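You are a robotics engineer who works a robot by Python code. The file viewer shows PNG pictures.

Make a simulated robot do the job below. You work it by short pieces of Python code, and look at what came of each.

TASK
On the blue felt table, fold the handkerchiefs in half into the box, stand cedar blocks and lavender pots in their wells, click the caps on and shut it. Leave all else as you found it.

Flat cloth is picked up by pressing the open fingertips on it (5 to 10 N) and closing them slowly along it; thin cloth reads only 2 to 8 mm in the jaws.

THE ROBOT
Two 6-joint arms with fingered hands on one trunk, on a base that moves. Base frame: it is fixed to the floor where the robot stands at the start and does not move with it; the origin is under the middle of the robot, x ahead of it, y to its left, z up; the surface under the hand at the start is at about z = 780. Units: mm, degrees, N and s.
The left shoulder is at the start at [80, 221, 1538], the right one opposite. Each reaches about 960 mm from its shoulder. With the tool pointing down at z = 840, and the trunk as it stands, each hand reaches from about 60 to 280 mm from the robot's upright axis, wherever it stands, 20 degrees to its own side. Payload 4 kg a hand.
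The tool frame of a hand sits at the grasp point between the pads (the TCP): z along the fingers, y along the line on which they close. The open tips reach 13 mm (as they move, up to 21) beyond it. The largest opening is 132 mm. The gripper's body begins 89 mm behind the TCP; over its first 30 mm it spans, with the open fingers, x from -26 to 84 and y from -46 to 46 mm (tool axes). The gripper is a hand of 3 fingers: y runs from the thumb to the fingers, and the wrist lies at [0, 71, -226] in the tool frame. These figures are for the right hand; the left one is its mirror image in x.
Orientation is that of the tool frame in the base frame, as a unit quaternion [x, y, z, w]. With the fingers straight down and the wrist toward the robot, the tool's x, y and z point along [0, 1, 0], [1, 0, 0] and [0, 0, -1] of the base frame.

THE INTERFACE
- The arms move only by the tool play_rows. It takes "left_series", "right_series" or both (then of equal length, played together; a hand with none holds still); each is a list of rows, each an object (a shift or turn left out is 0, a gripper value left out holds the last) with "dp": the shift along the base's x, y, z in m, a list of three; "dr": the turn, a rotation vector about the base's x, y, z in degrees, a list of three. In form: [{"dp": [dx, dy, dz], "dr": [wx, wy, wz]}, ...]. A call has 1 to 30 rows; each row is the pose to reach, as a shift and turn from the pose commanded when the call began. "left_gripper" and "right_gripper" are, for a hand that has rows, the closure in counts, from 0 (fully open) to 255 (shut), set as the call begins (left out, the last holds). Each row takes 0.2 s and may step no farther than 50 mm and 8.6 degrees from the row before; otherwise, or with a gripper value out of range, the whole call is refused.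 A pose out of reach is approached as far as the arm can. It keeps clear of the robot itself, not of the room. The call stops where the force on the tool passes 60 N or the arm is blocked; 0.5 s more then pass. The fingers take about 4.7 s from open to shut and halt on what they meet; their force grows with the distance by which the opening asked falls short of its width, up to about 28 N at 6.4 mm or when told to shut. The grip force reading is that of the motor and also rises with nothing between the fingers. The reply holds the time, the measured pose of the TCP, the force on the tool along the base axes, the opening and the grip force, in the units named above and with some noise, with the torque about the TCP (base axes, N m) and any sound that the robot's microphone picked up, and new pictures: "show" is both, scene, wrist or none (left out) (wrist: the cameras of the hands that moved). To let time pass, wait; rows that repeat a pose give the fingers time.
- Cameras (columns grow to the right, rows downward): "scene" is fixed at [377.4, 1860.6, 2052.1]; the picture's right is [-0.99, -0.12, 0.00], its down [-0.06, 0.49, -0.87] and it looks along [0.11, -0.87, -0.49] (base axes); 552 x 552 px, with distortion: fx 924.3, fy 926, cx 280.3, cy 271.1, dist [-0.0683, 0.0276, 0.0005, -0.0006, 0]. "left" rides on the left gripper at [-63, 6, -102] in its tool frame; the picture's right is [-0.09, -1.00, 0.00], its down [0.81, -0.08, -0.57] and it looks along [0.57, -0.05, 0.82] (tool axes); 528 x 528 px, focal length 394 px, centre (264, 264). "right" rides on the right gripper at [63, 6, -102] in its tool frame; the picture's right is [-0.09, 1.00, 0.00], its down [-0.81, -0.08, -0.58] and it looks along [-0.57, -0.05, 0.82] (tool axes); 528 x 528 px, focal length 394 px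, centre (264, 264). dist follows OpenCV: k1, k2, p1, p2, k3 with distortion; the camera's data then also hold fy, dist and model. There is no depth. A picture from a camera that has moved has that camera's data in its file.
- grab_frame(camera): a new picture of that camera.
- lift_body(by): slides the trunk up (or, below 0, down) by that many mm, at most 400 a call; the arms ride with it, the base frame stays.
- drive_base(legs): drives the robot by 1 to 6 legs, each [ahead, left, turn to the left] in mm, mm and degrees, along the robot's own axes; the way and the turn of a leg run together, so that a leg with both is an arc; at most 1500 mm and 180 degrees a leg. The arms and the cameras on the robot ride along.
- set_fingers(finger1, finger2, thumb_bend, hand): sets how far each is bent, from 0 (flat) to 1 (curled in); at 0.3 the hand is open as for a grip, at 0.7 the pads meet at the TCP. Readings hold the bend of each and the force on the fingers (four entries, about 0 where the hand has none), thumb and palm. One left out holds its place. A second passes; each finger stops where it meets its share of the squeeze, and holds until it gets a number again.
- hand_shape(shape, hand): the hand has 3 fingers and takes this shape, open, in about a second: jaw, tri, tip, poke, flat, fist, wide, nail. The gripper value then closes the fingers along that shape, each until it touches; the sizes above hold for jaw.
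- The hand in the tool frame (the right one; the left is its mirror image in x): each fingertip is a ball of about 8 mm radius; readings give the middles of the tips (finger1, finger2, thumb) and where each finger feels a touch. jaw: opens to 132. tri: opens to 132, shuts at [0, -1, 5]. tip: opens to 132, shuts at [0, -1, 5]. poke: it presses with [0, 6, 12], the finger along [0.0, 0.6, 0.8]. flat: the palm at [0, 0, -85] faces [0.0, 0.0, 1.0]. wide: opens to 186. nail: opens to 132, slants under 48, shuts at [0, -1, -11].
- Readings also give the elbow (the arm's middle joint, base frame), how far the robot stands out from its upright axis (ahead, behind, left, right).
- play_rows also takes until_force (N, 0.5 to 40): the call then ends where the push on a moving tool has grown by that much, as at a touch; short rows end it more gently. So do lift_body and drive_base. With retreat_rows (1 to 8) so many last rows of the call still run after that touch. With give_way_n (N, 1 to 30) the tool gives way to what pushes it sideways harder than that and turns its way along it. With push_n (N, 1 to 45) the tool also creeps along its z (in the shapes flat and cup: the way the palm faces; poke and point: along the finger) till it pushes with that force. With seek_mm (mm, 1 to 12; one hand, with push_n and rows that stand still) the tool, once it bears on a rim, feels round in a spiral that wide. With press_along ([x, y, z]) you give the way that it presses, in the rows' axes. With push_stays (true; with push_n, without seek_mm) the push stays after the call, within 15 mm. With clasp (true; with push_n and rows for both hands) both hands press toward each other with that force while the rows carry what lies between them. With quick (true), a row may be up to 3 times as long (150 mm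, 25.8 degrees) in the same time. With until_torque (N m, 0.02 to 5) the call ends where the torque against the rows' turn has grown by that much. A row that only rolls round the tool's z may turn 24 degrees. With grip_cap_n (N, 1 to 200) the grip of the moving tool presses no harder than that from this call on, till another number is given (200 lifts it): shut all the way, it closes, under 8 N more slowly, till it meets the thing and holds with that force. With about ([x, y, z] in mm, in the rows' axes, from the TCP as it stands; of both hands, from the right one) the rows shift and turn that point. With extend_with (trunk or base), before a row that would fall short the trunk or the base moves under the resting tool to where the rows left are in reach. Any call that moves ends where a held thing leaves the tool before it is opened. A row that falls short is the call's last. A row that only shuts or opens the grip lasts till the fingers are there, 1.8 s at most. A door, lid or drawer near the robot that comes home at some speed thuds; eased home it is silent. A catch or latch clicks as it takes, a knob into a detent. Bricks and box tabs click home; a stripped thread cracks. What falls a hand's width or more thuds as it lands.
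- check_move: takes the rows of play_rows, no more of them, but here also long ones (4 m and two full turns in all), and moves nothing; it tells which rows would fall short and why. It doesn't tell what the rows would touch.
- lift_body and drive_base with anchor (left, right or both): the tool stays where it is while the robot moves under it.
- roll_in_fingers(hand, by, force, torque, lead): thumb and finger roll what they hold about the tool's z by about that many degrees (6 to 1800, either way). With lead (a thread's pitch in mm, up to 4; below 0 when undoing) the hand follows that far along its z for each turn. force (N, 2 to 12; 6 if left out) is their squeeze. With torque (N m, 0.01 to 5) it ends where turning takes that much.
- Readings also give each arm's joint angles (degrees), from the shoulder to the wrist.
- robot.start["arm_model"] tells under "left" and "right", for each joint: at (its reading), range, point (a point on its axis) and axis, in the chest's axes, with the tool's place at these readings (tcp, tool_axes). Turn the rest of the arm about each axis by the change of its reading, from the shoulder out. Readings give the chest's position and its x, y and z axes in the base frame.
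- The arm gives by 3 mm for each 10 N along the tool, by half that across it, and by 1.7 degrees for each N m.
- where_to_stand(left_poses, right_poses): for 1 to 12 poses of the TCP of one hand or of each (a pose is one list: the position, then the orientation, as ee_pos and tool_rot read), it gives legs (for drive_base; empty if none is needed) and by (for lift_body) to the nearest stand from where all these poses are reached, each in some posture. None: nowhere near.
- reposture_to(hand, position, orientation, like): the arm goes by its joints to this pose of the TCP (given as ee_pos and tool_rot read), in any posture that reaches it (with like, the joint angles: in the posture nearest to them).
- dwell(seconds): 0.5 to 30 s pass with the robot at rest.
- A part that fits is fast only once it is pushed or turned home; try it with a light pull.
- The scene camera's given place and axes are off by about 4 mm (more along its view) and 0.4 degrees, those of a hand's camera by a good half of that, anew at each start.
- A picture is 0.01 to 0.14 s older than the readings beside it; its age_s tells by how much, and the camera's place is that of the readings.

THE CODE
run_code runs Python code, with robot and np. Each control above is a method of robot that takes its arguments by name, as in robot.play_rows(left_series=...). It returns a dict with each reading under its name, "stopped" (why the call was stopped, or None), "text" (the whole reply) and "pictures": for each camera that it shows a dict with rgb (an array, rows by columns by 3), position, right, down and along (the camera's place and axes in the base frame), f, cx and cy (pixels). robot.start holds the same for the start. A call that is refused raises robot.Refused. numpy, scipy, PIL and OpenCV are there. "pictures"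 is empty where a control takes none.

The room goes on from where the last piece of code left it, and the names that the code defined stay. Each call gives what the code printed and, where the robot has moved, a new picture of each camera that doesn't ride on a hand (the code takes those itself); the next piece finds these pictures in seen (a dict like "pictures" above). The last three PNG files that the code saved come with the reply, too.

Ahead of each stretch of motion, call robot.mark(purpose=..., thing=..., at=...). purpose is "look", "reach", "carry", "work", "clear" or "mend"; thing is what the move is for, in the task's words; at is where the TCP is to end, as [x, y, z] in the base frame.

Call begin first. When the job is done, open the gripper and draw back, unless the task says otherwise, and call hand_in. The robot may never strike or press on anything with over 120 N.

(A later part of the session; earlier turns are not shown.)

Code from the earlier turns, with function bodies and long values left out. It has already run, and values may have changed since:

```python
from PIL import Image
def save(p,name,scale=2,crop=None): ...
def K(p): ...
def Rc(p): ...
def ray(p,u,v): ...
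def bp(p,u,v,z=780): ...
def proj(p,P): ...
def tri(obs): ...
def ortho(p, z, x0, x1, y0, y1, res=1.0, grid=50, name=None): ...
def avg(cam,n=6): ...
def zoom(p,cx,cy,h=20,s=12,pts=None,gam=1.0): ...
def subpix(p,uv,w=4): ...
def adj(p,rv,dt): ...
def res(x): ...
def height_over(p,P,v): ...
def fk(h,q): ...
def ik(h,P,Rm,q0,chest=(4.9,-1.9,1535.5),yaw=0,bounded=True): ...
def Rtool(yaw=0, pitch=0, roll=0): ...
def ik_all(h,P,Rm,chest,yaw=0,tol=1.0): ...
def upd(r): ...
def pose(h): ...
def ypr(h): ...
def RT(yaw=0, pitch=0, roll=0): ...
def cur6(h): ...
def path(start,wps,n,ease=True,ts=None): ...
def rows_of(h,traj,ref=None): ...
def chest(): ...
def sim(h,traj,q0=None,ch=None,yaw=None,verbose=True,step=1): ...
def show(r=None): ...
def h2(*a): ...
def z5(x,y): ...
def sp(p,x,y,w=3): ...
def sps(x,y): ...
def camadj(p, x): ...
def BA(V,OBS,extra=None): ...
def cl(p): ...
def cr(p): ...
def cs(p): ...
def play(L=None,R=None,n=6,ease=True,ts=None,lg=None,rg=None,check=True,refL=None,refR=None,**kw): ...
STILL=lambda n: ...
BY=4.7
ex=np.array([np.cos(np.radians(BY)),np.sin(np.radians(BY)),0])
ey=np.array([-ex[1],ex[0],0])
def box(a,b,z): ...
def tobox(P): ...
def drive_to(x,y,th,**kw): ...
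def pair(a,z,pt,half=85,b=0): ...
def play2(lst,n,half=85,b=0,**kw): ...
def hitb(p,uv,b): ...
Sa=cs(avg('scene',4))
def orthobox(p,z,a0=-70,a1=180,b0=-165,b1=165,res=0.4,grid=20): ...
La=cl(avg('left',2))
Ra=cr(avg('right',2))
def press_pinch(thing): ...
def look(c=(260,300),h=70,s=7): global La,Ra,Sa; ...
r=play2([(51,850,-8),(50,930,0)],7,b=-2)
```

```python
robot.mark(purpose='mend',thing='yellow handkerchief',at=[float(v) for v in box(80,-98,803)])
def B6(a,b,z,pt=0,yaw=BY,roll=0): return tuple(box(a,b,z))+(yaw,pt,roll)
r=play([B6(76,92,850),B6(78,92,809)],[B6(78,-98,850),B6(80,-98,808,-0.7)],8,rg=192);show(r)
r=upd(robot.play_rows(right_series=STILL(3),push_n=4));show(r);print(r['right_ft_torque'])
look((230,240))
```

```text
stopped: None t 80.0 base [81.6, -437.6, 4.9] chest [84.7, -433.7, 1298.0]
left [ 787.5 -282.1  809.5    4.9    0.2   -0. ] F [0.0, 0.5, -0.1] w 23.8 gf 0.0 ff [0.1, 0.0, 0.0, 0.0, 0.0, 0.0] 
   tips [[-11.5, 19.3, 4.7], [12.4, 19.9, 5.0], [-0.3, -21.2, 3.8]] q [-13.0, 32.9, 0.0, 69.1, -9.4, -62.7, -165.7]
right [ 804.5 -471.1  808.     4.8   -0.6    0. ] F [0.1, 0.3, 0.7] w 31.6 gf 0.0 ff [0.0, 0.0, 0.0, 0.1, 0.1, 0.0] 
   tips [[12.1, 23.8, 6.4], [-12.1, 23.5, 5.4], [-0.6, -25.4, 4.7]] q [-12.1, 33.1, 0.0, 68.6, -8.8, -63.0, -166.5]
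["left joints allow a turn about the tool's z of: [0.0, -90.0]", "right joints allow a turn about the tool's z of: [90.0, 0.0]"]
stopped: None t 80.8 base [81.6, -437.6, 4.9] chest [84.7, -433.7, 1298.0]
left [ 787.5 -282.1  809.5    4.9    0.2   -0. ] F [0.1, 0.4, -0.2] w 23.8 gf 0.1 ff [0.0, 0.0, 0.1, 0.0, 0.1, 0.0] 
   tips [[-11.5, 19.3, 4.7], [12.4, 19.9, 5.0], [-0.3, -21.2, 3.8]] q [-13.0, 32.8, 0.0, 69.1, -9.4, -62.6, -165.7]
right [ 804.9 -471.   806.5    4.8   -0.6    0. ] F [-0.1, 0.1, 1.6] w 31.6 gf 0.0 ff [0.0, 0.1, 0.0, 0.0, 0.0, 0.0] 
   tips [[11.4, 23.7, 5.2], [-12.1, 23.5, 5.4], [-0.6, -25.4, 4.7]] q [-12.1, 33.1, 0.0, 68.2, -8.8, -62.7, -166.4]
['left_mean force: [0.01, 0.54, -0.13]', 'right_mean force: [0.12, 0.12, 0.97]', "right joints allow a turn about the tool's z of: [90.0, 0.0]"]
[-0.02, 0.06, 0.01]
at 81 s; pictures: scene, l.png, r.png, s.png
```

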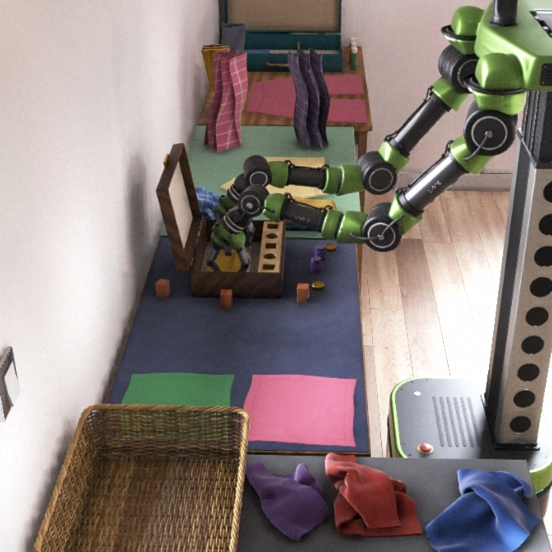

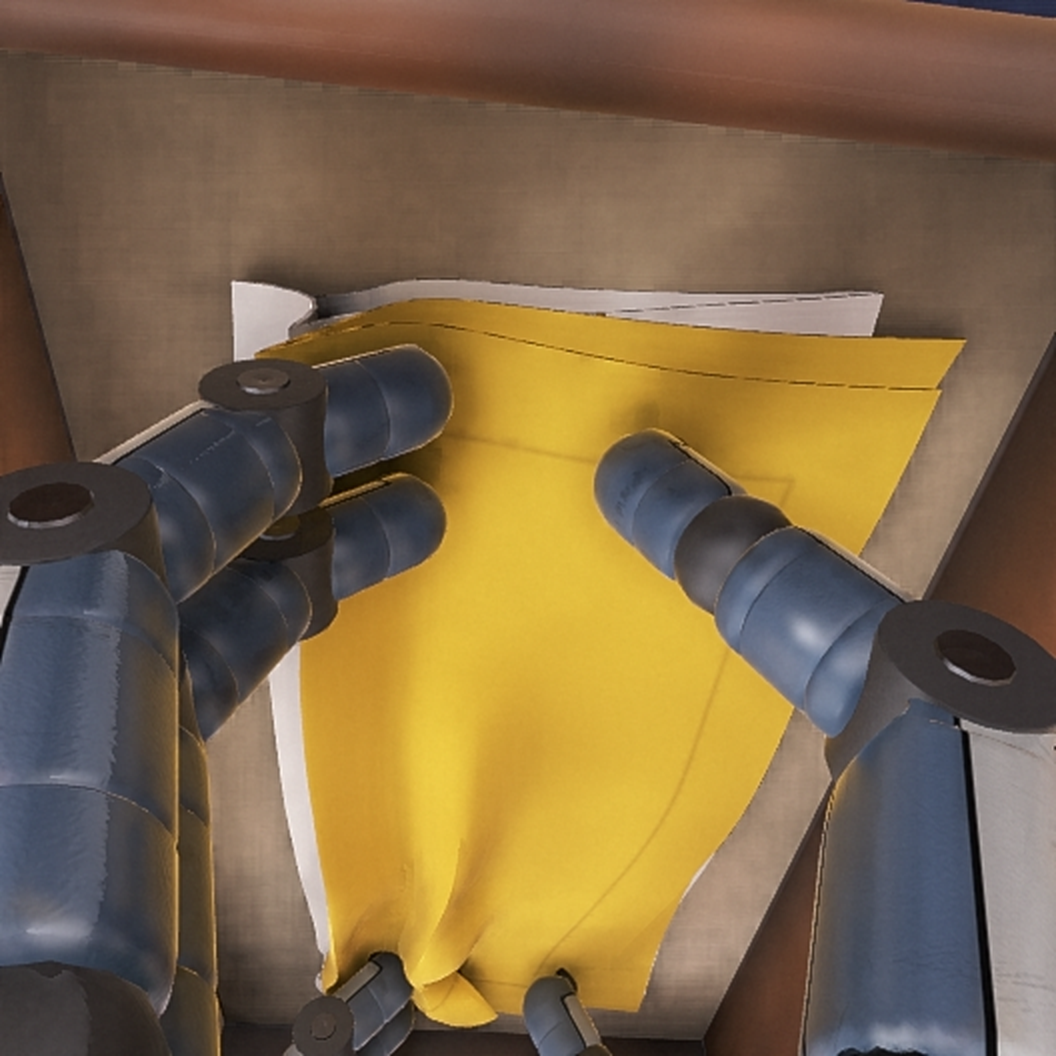

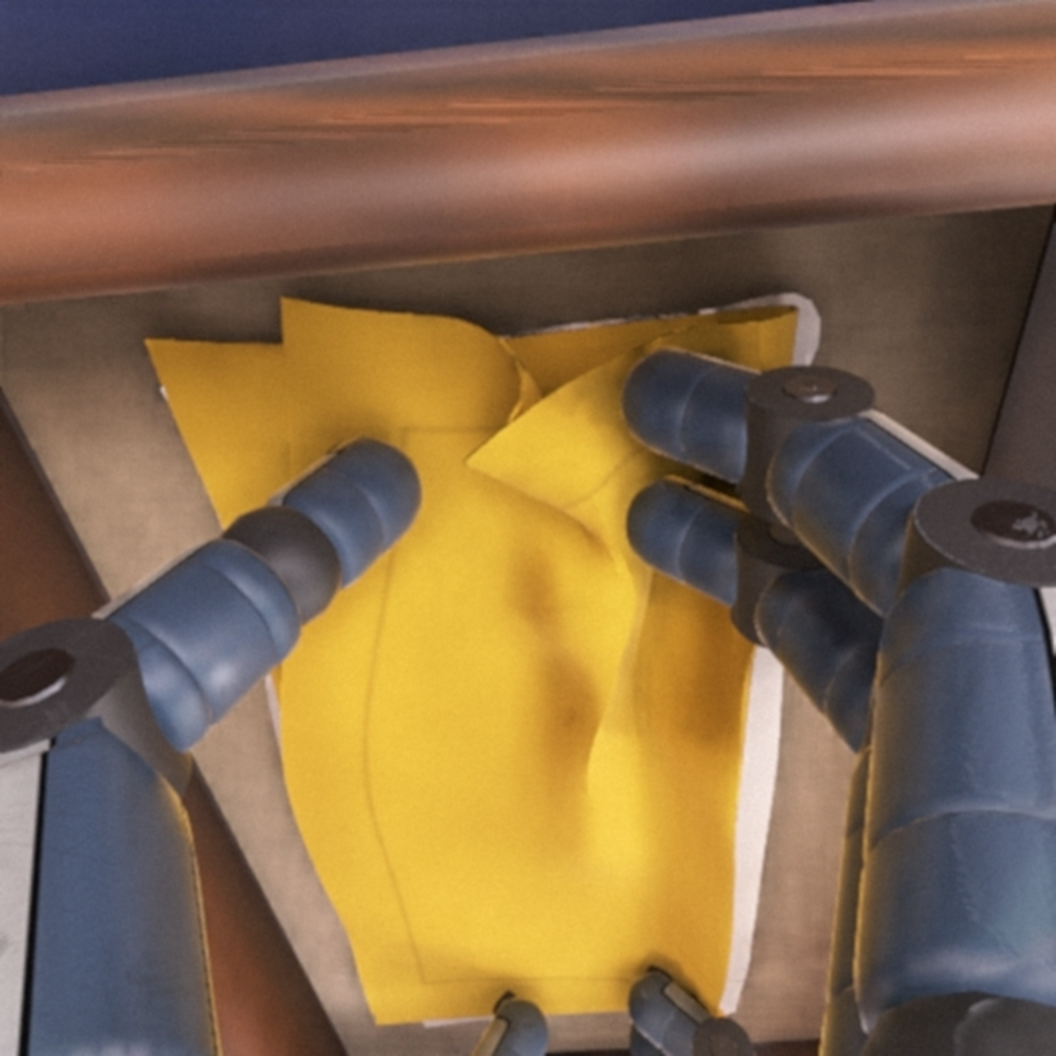

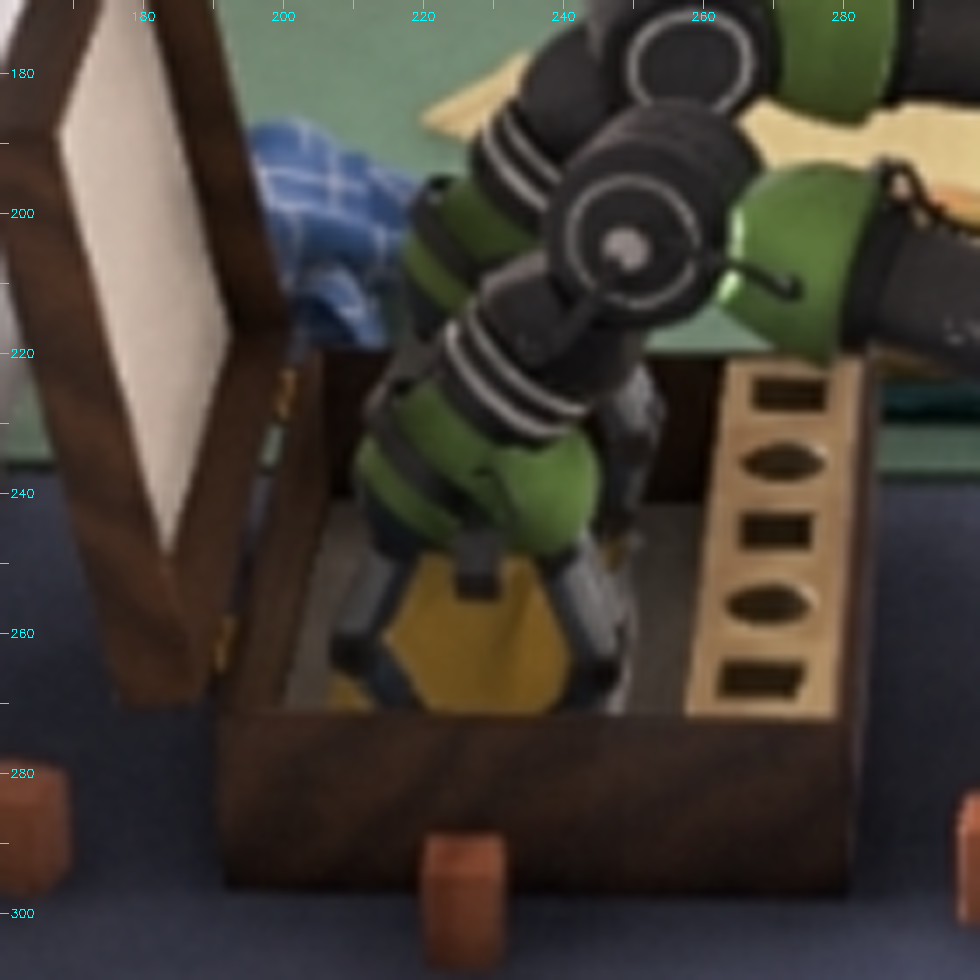

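```python
def offs(r,h):
    F=np.array(r[h+'_ft_force']);T=np.array(r[h+'_ft_torque']);return -(T@ey)/max(F[2],2)*1000
r=upd(robot.play_rows(right_series=[dict(dr=list(ey*2.0))]*5,push_n=5));print(r['right_ft_force'],offs(r,'right'),cur6('right'))
if offs(r,'right')<-15:
    r=upd(robot.play_rows(right_series=[dict(dr=list(ey*1.2))]*4,push_n=5));print(r['right_ft_force'],offs(r,'right'),cur6('right'))
if offs(r,'right')>-17:
    r=upd(robot.play_rows(right_series=[dict(dp=list(ex*0.001*k)) for k in (1,2,3,4,4,4)],right_gripper=140,push_n=5));print(r['right_ft_force'],offs(r,'right'));show(r)
look((230,240))
```

```text
[1.1, -0.4, 5.2] 11.6572362106505 [ 805.3 -470.7  805.8    4.8   -2.5    0. ]
[-0.6, -0.2, 3.1] 0.7929533093229767
stopped: None t 84.0 base [81.6, -437.6, 4.8] chest [84.3, -433.7, 1298.0]
left [ 787.2 -282.1  809.6    4.9    0.2   -0. ] F [0.1, 0.6, -0.1] w 23.8 gf 0.0 ff [0.0, 0.1, 0.0, 0.0, 0.0, 0.0] 
   tips [[-11.5, 19.3, 4.7], [12.4, 19.9, 5.0], [-0.3, -21.2, 3.8]] q [-13.0, 32.8, 0.0, 69.1, -9.4, -62.6, -165.7]
right [ 808.4 -470.8  803.9    4.8   -2.6   -0.1] F [-0.6, -0.2, 3.1] w 27.5 gf 1.9 ff [0.0, 0.1, 0.1, 0.1, 0.1, 0.0] 
   tips [[11.7, 16.6, 3.7], [-12.2, 18.3, 4.7], [-0.6, -20.2, 2.0]] q [-11.9, 35.4, 0.0, 64.4, -8.3, -63.1, -166.7]
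['left_mean force: [-0.01, 0.51, -0.14]', 'right_mean force: [0.34, -0.09, 1.96]', "right joints allow a turn about the tool's z of: [80.0, 0.0]"]
at 84 s; pictures: scene, l.png, r.png, s.png
```

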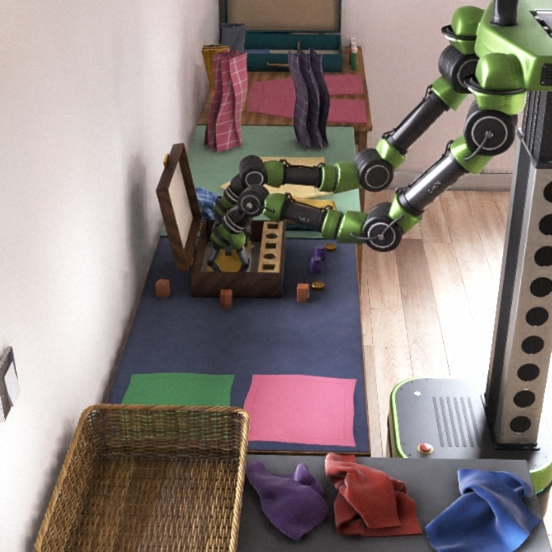

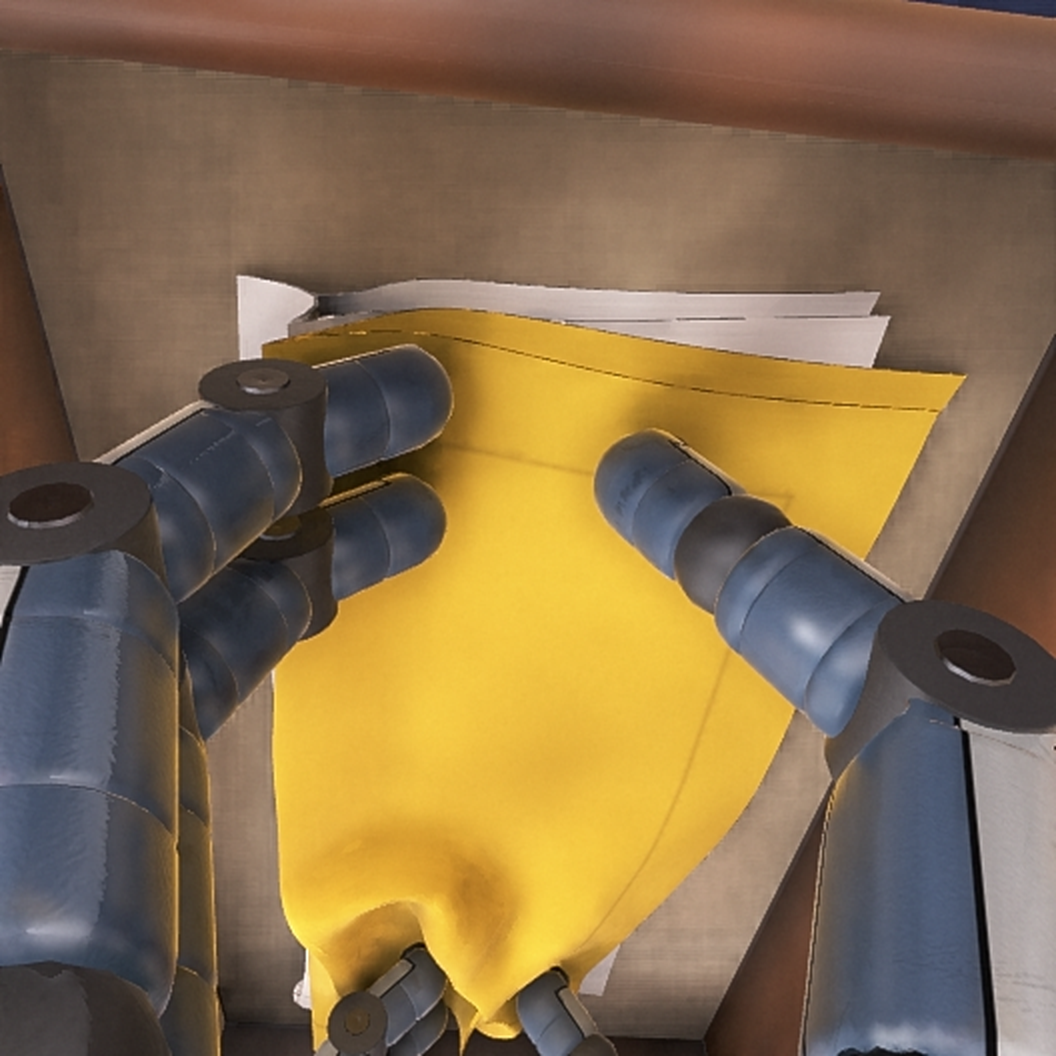

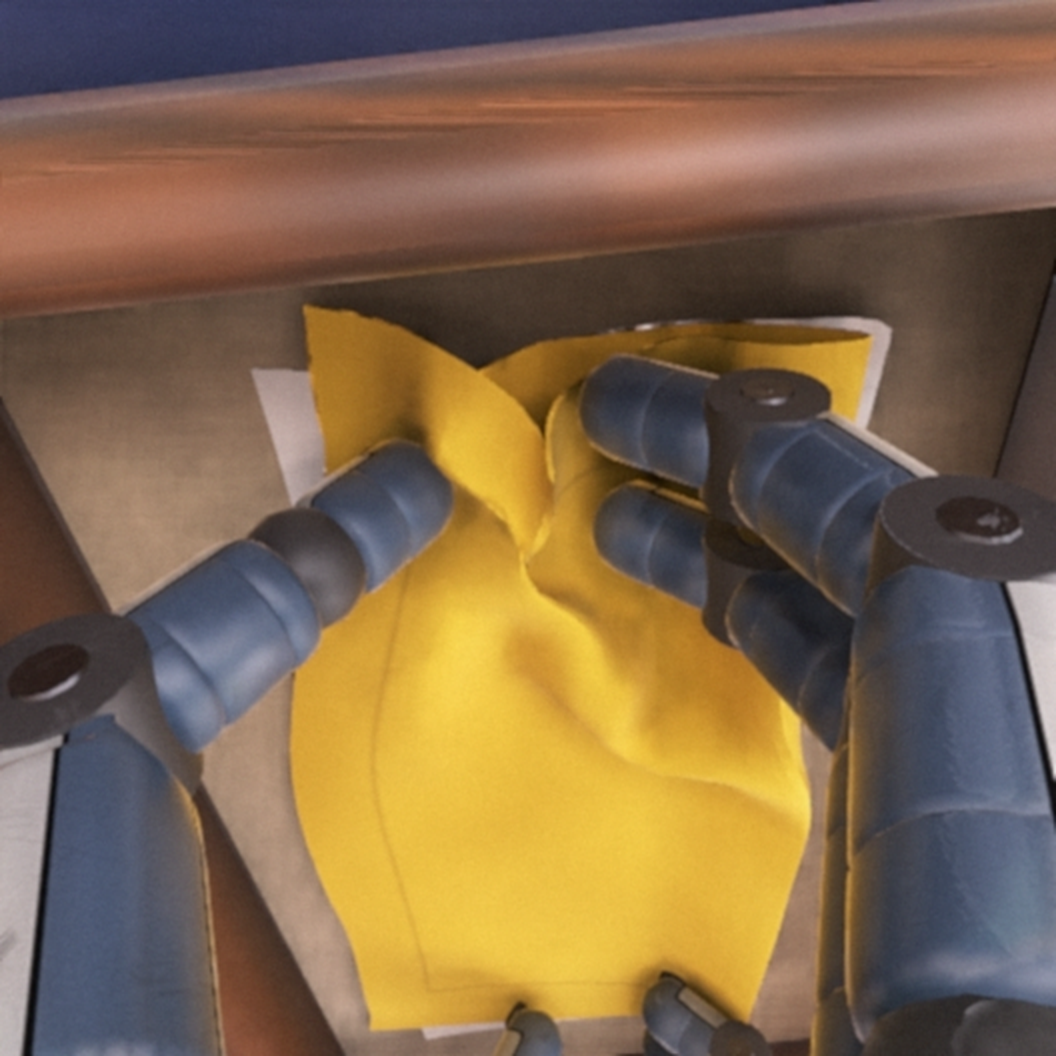

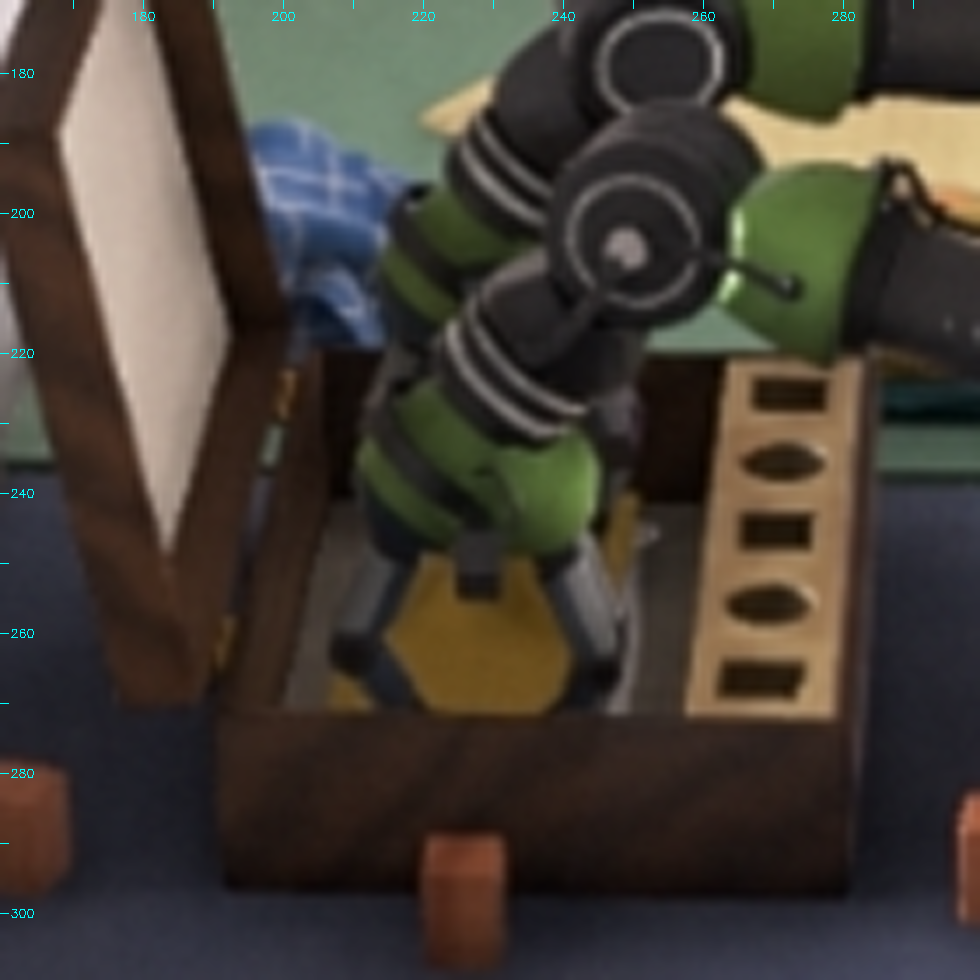

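```python
print(r['text'])
r=upd(robot.play_rows(right_series=[dict(dp=[0,0,0.001*k]) for k in (1,2,3,3,3,3)]));show(r)
look((230,240))
```

```text
time_s: 84.0
left_ee_pos: [787.2, -282.1, 809.6]
left_tool_rot: [0.737, -0.676, 0.001, -0.001]
left_ft_force: [0.1, 0.6, -0.1]
left_mean force: [-0.01, 0.51, -0.14]
left_ft_torque: [-0.09, -0.03, -0.01]
left_gripper_width: 23.8
left_gripper_force: 0.0
left_shape: jaw
left_bend: [0.63, 0.63, 0.63]
left_finger forces: [0.0, 0.1, 0.0, 0.0, 0.0, 0.0]
left_fingertips: [[-11.5, 19.3, 4.7], [12.4, 19.9, 5.0], [-0.3, -21.2, 3.8]]
left_joint angles: [-13.0, 32.8, 0.0, 69.1, -9.4, -62.6, -165.7]
left_elbow: [374.0, -240.0, 1004.0]
right_ee_pos: [808.4, -470.8, 803.9]
right_tool_rot: [0.736, -0.677, -0.015, 0.017]
right_ft_force: [-0.6, -0.2, 3.1]
right_mean force: [0.34, -0.09, 1.96]
right_ft_torque: [0.03, 0.0, 0.0]
right_gripper_width: 27.5
right_gripper_force: 1.9
right_shape: jaw
right_bend: [0.65, 0.64, 0.61]
right_finger forces: [0.0, 0.1, 0.1, 0.1, 0.1, 0.0]
right_fingertips: [[11.7, 16.6, 3.7], [-12.2, 18.3, 4.7], [-0.6, -20.2, 2.0]]
right_joint angles: [-11.9, 35.4, 0.0, 64.4, -8.3, -63.1, -166.7]
right_elbow: [416.0, -575.0, 1014.0]
right joints allow a turn about the tool's z of: [80.0, 0.0]
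trunk travel left (down, up): [-551.0, 289.0]
robot x, y, heading: [81.6, -437.6, 4.8]
stands out: [790.0, 290.0, 310.0, 310.0]
chest position: [84.3, -433.7, 1298.0]
chest axes: [[0.9963, 0.0863, -0.0031], [-0.0863, 0.9963, 0.0], [0.0031, 0.0003, 1.0]]
stopped: None t 85.4 base [81.6, -437.6, 4.9] chest [84.7, -433.7, 1297.9]
left [ 787.5 -282.1  809.6    4.9    0.2   -0. ] F [0.1, 0.4, -0.2] w 23.8 gf 0.1 ff [0.1, 0.0, 0.0, 0.0, 0.1, 0.0] 
   tips [[-11.5, 19.3, 4.7], [12.4, 19.9, 5.0], [-0.3, -21.2, 3.8]] q [-13.0, 32.8, 0.0, 69.1, -9.4, -62.7, -165.7]
right [ 808.3 -470.7  806.     4.8   -2.7   -0.1] F [-0.4, -0.2, 1.1] w 26.2 gf 0.4 ff [0.0, 0.0, 0.1, 0.1, 0.1, 0.0] 
   tips [[12.5, 17.7, 5.3], [-12.0, 18.4, 5.2], [-0.2, -22.1, 3.8]] q [-11.9, 35.4, 0.0, 64.8, -8.2, -63.5, -166.7]
['left_mean force: [0.03, 0.5, -0.13]', 'right_mean force: [-0.5, -0.3, 1.2]', "right joints allow a turn about the tool's z of: [80.0, 0.0]"]
at 85 s; pictures: scene, l.png, r.png, s.png
```

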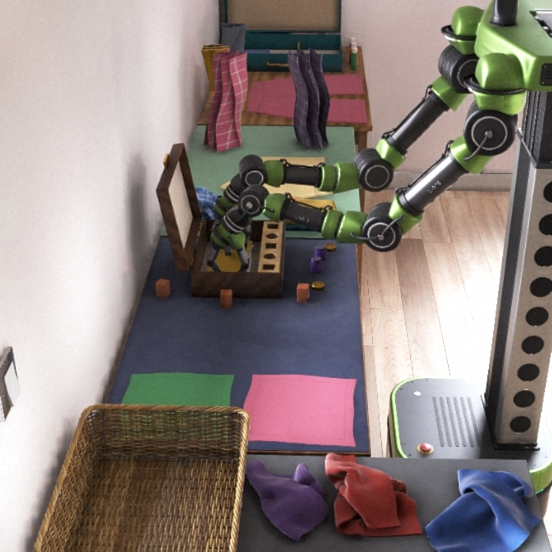

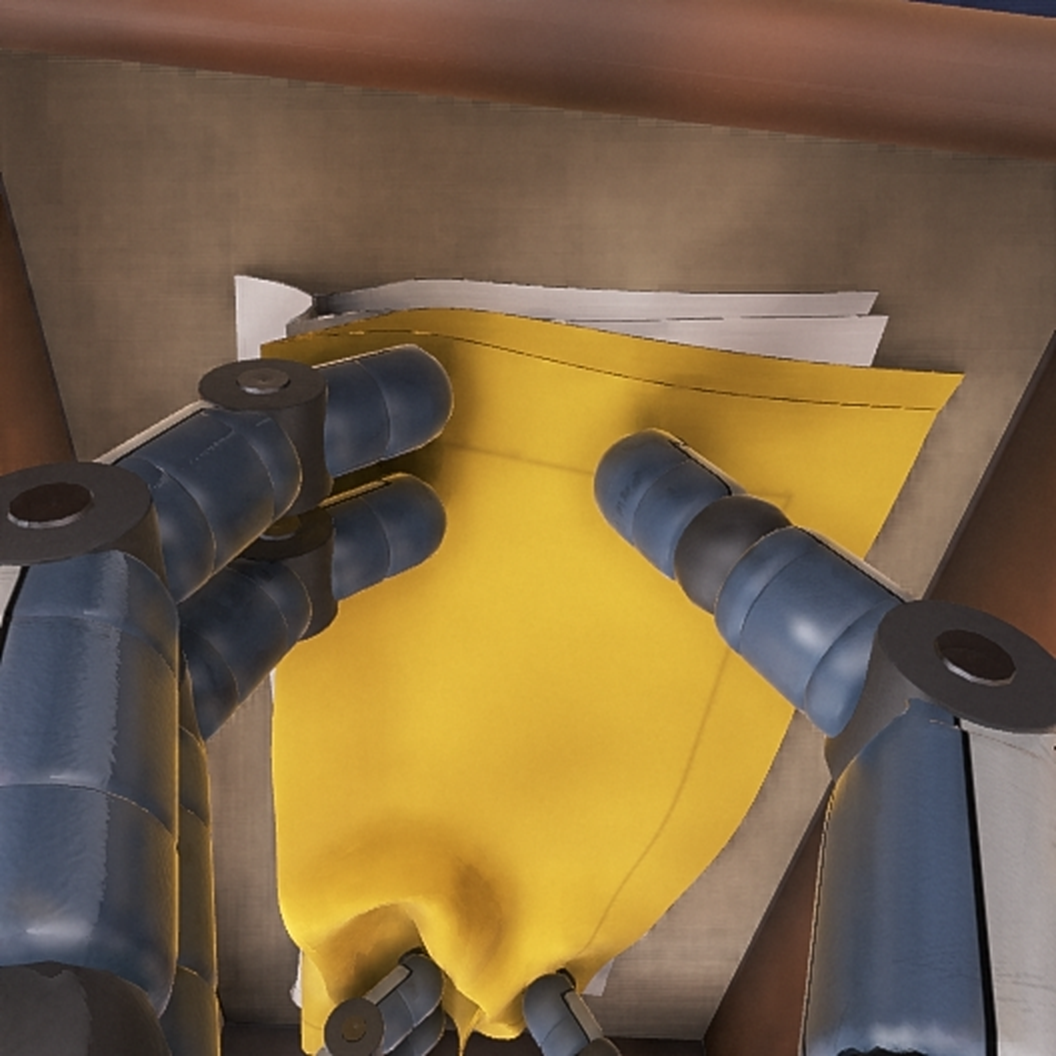

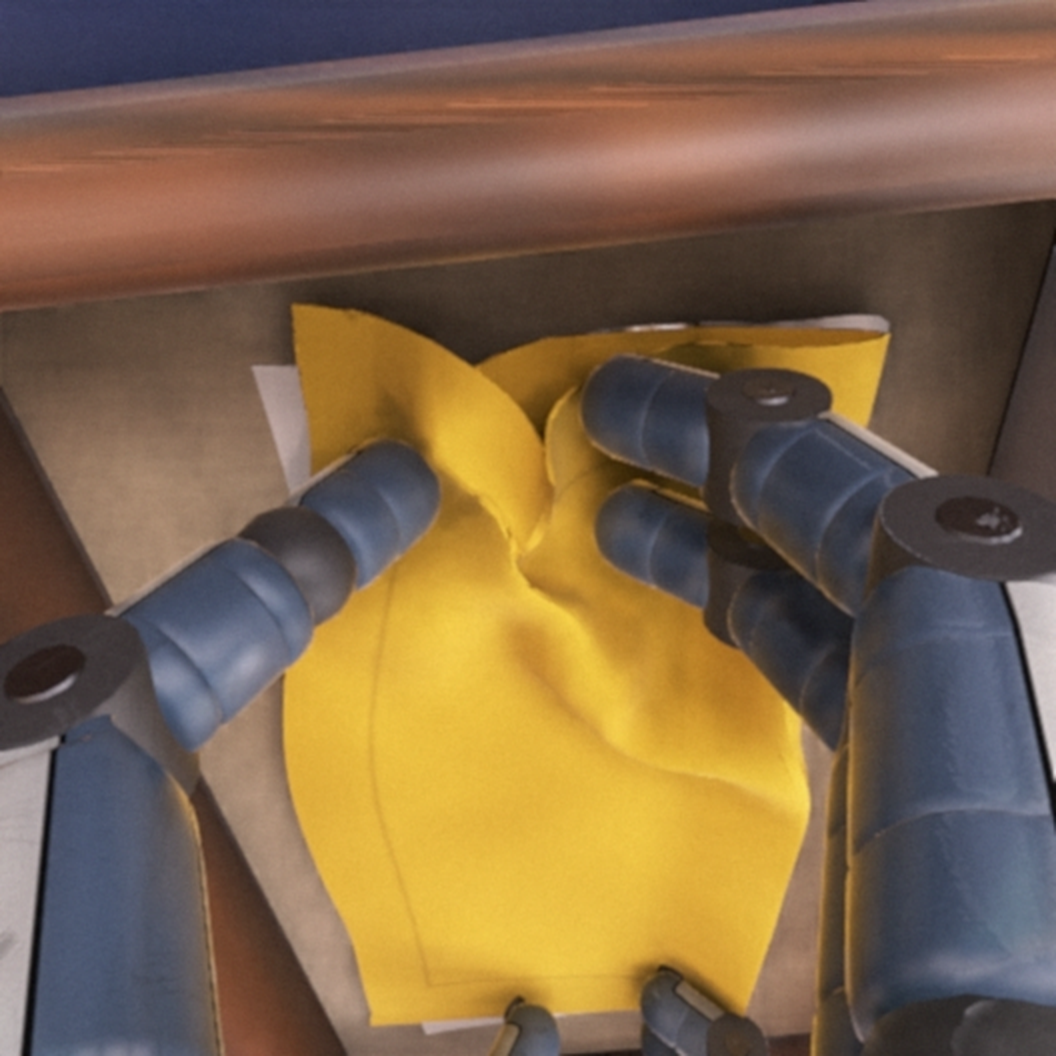

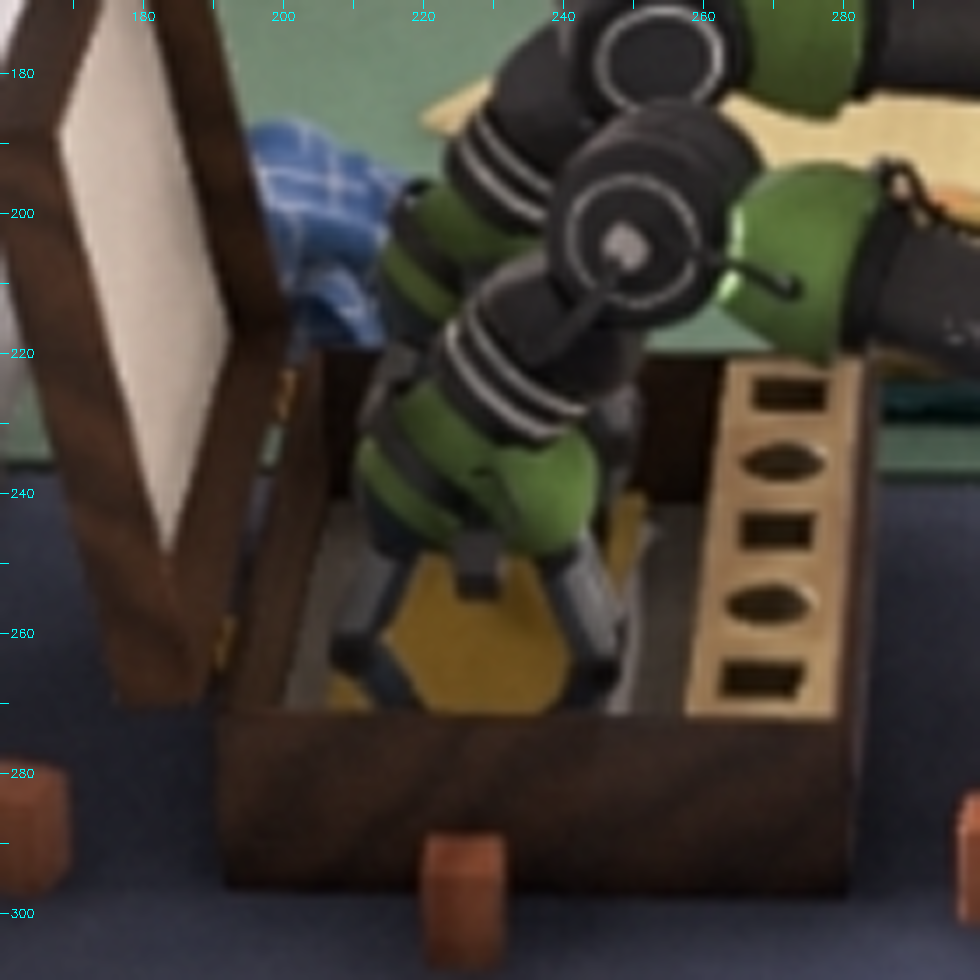

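```python
r=upd(robot.play_rows(right_series=[dict(dp=list(ex*0.001*k+np.array([0,0,-0.0012]))) for k in (0,1,2,3,3,3,3)],right_gripper=138));show(r);print(r['right_ft_torque'])
look((230,240))
```

```text
stopped: None t 87.5 base [81.6, -437.6, 4.9] chest [84.9, -433.7, 1298.0]
left [ 787.5 -282.1  809.6    4.9    0.2   -0. ] F [0.0, 0.5, 0.2] w 23.8 gf 0.0 ff [0.0, 0.0, 0.0, 0.1, 0.0, 0.0] 
   tips [[-11.5, 19.3, 4.7], [12.4, 19.9, 5.0], [-0.3, -21.2, 3.8]] q [-13.0, 32.8, 0.0, 69.2, -9.4, -62.7, -165.7]
right [ 811.5 -470.1  804.3    4.8   -2.7   -0.1] F [0.2, 0.1, 0.7] w 38.1 gf 2.5 ff [0.0, 0.0, 0.0, 0.1, 0.0, 0.0] 
   tips [[11.6, 23.8, 4.9], [-12.4, 22.8, 4.3], [-0.2, -26.8, 2.9]] q [-11.9, 35.9, 0.0, 63.5, -8.3, -62.8, -166.7]
['left_mean force: [-0.04, 0.64, 0.17]', 'right_mean force: [0.25, 0.09, 1.22]', "right joints allow a turn about the tool's z of: [80.0, 0.0]"]
[-0.02, 0.02, -0.01]
at 88 s; pictures: scene, l.png, r.png, s.png
```

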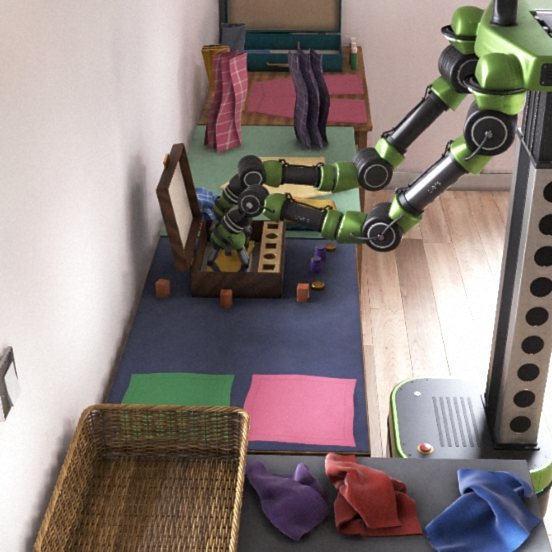

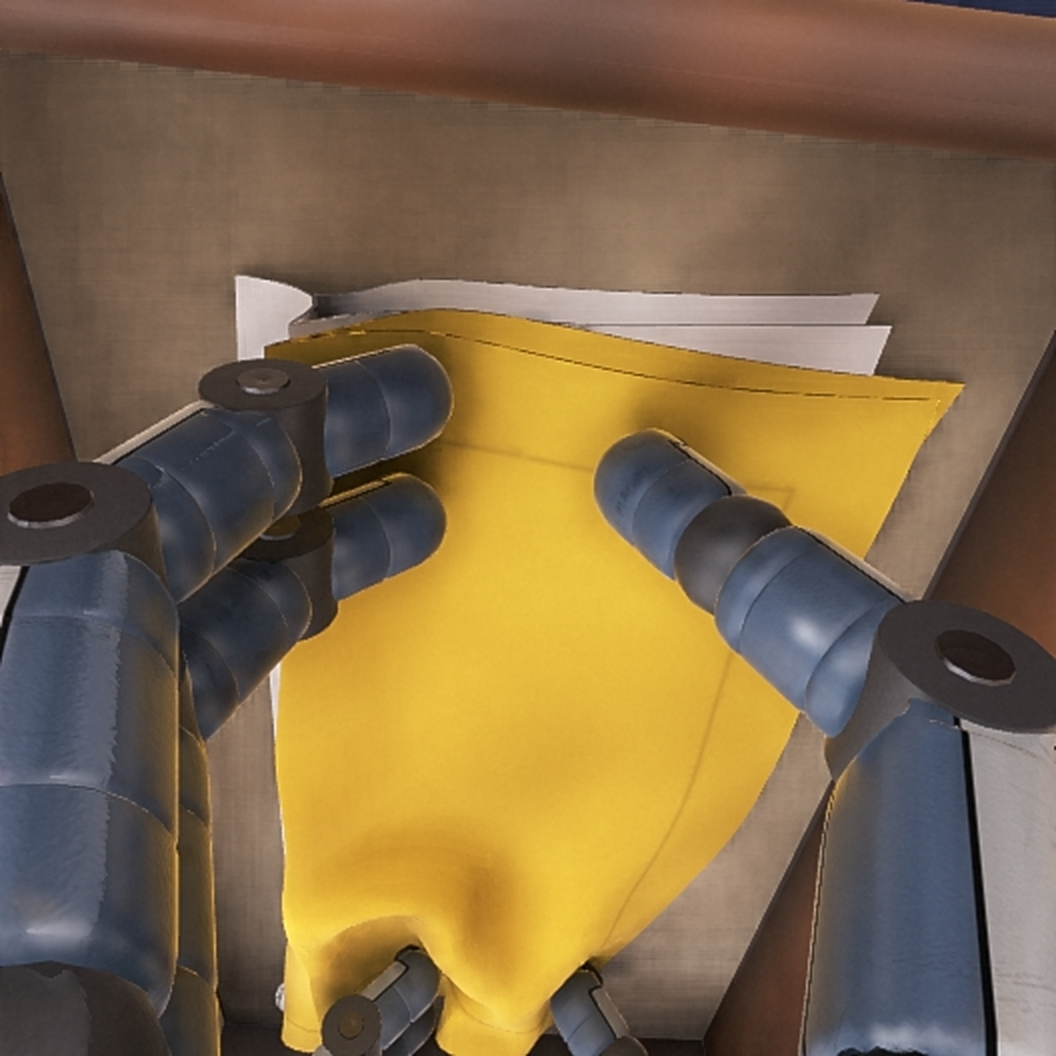

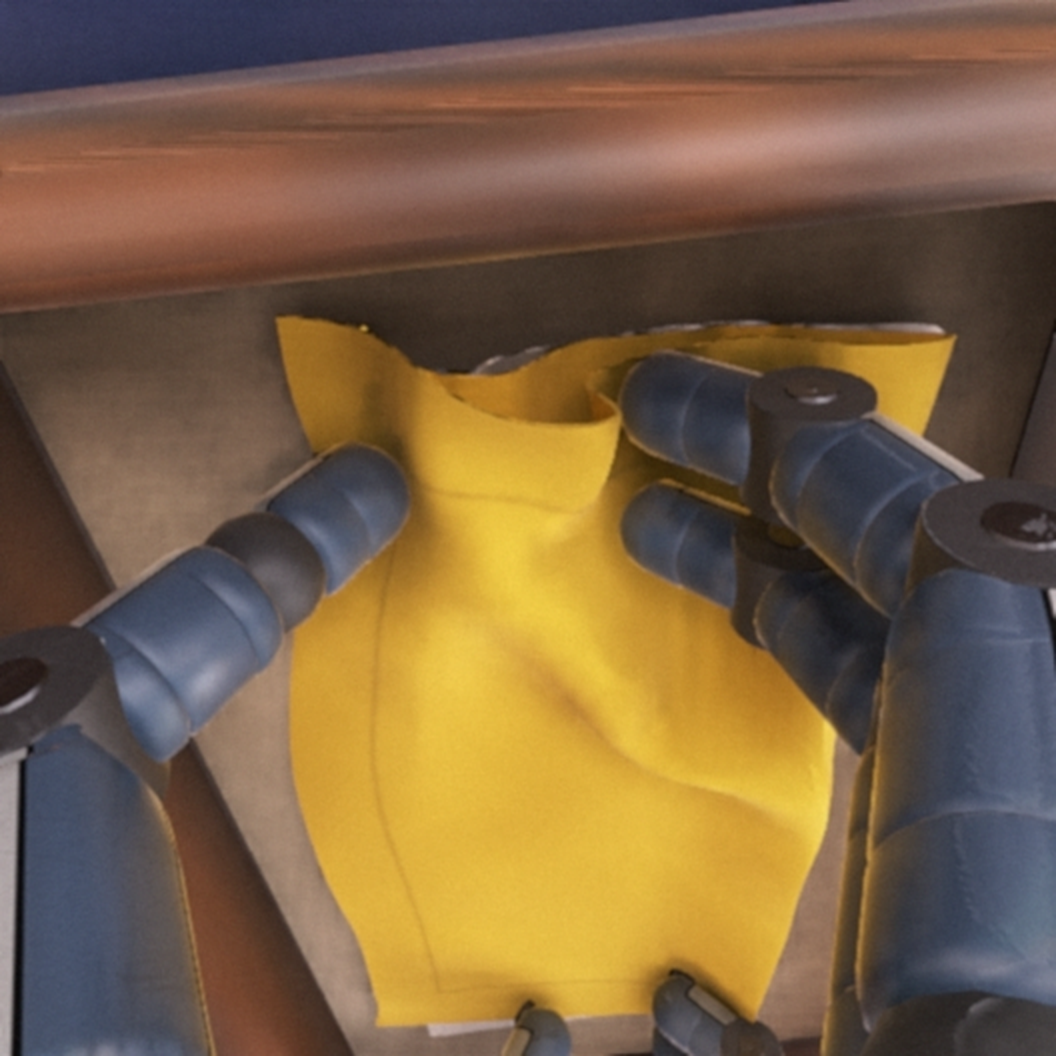

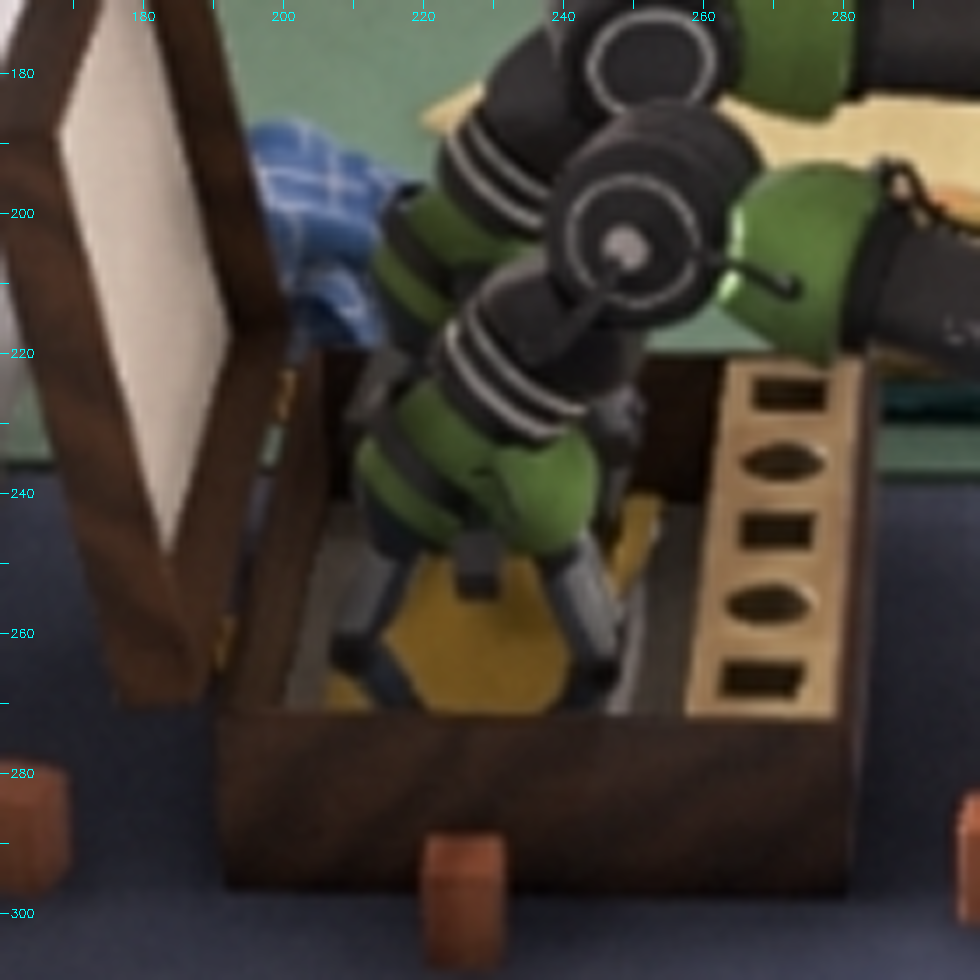

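```python
r=play([B6(76,90,830),B6(60,85,900)],[B6(85,-98,830,-2),B6(60,-90,900)],6);show(r)
look((230,240))
Image.fromarray(np.vstack([orthobox(La,790,0),orthobox(Ra,790,0)])).save('s.png')
```

```text
stopped: None t 89.4 base [81.6, -437.6, 4.9] chest [84.6, -433.7, 1297.9]
left [ 769.2 -289.9  899.2    4.5   -0.3    0. ] F [0.0, 0.8, 0.6] w 23.8 gf 0.0 ff [0.0, 0.0, 0.0, 0.0, 0.0, 0.0] 
   tips [[-11.5, 19.3, 4.7], [12.4, 19.9, 5.0], [-0.3, -21.2, 3.8]] q [-14.0, 33.7, 0.0, 83.1, -8.8, -77.8, -167.7]
right [ 783.8 -465.2  899.5    4.8   -0.1    0.1] F [0.3, 0.3, -0.3] w 59.9 gf 0.0 ff [0.0, 0.0, 0.1, 0.0, 0.1, 0.0] 
   tips [[12.0, 38.2, 5.4], [-12.1, 38.0, 4.6], [-0.1, -39.0, 4.1]] q [-13.3, 33.3, 0.0, 83.8, -8.8, -78.0, -167.7]
["left joints allow a turn about the tool's z of: [0.0, -90.0]", "right joints allow a turn about the tool's z of: [90.0, 0.0]"]
at 89 s; pictures: scene, l.png, r.png, s.png
```

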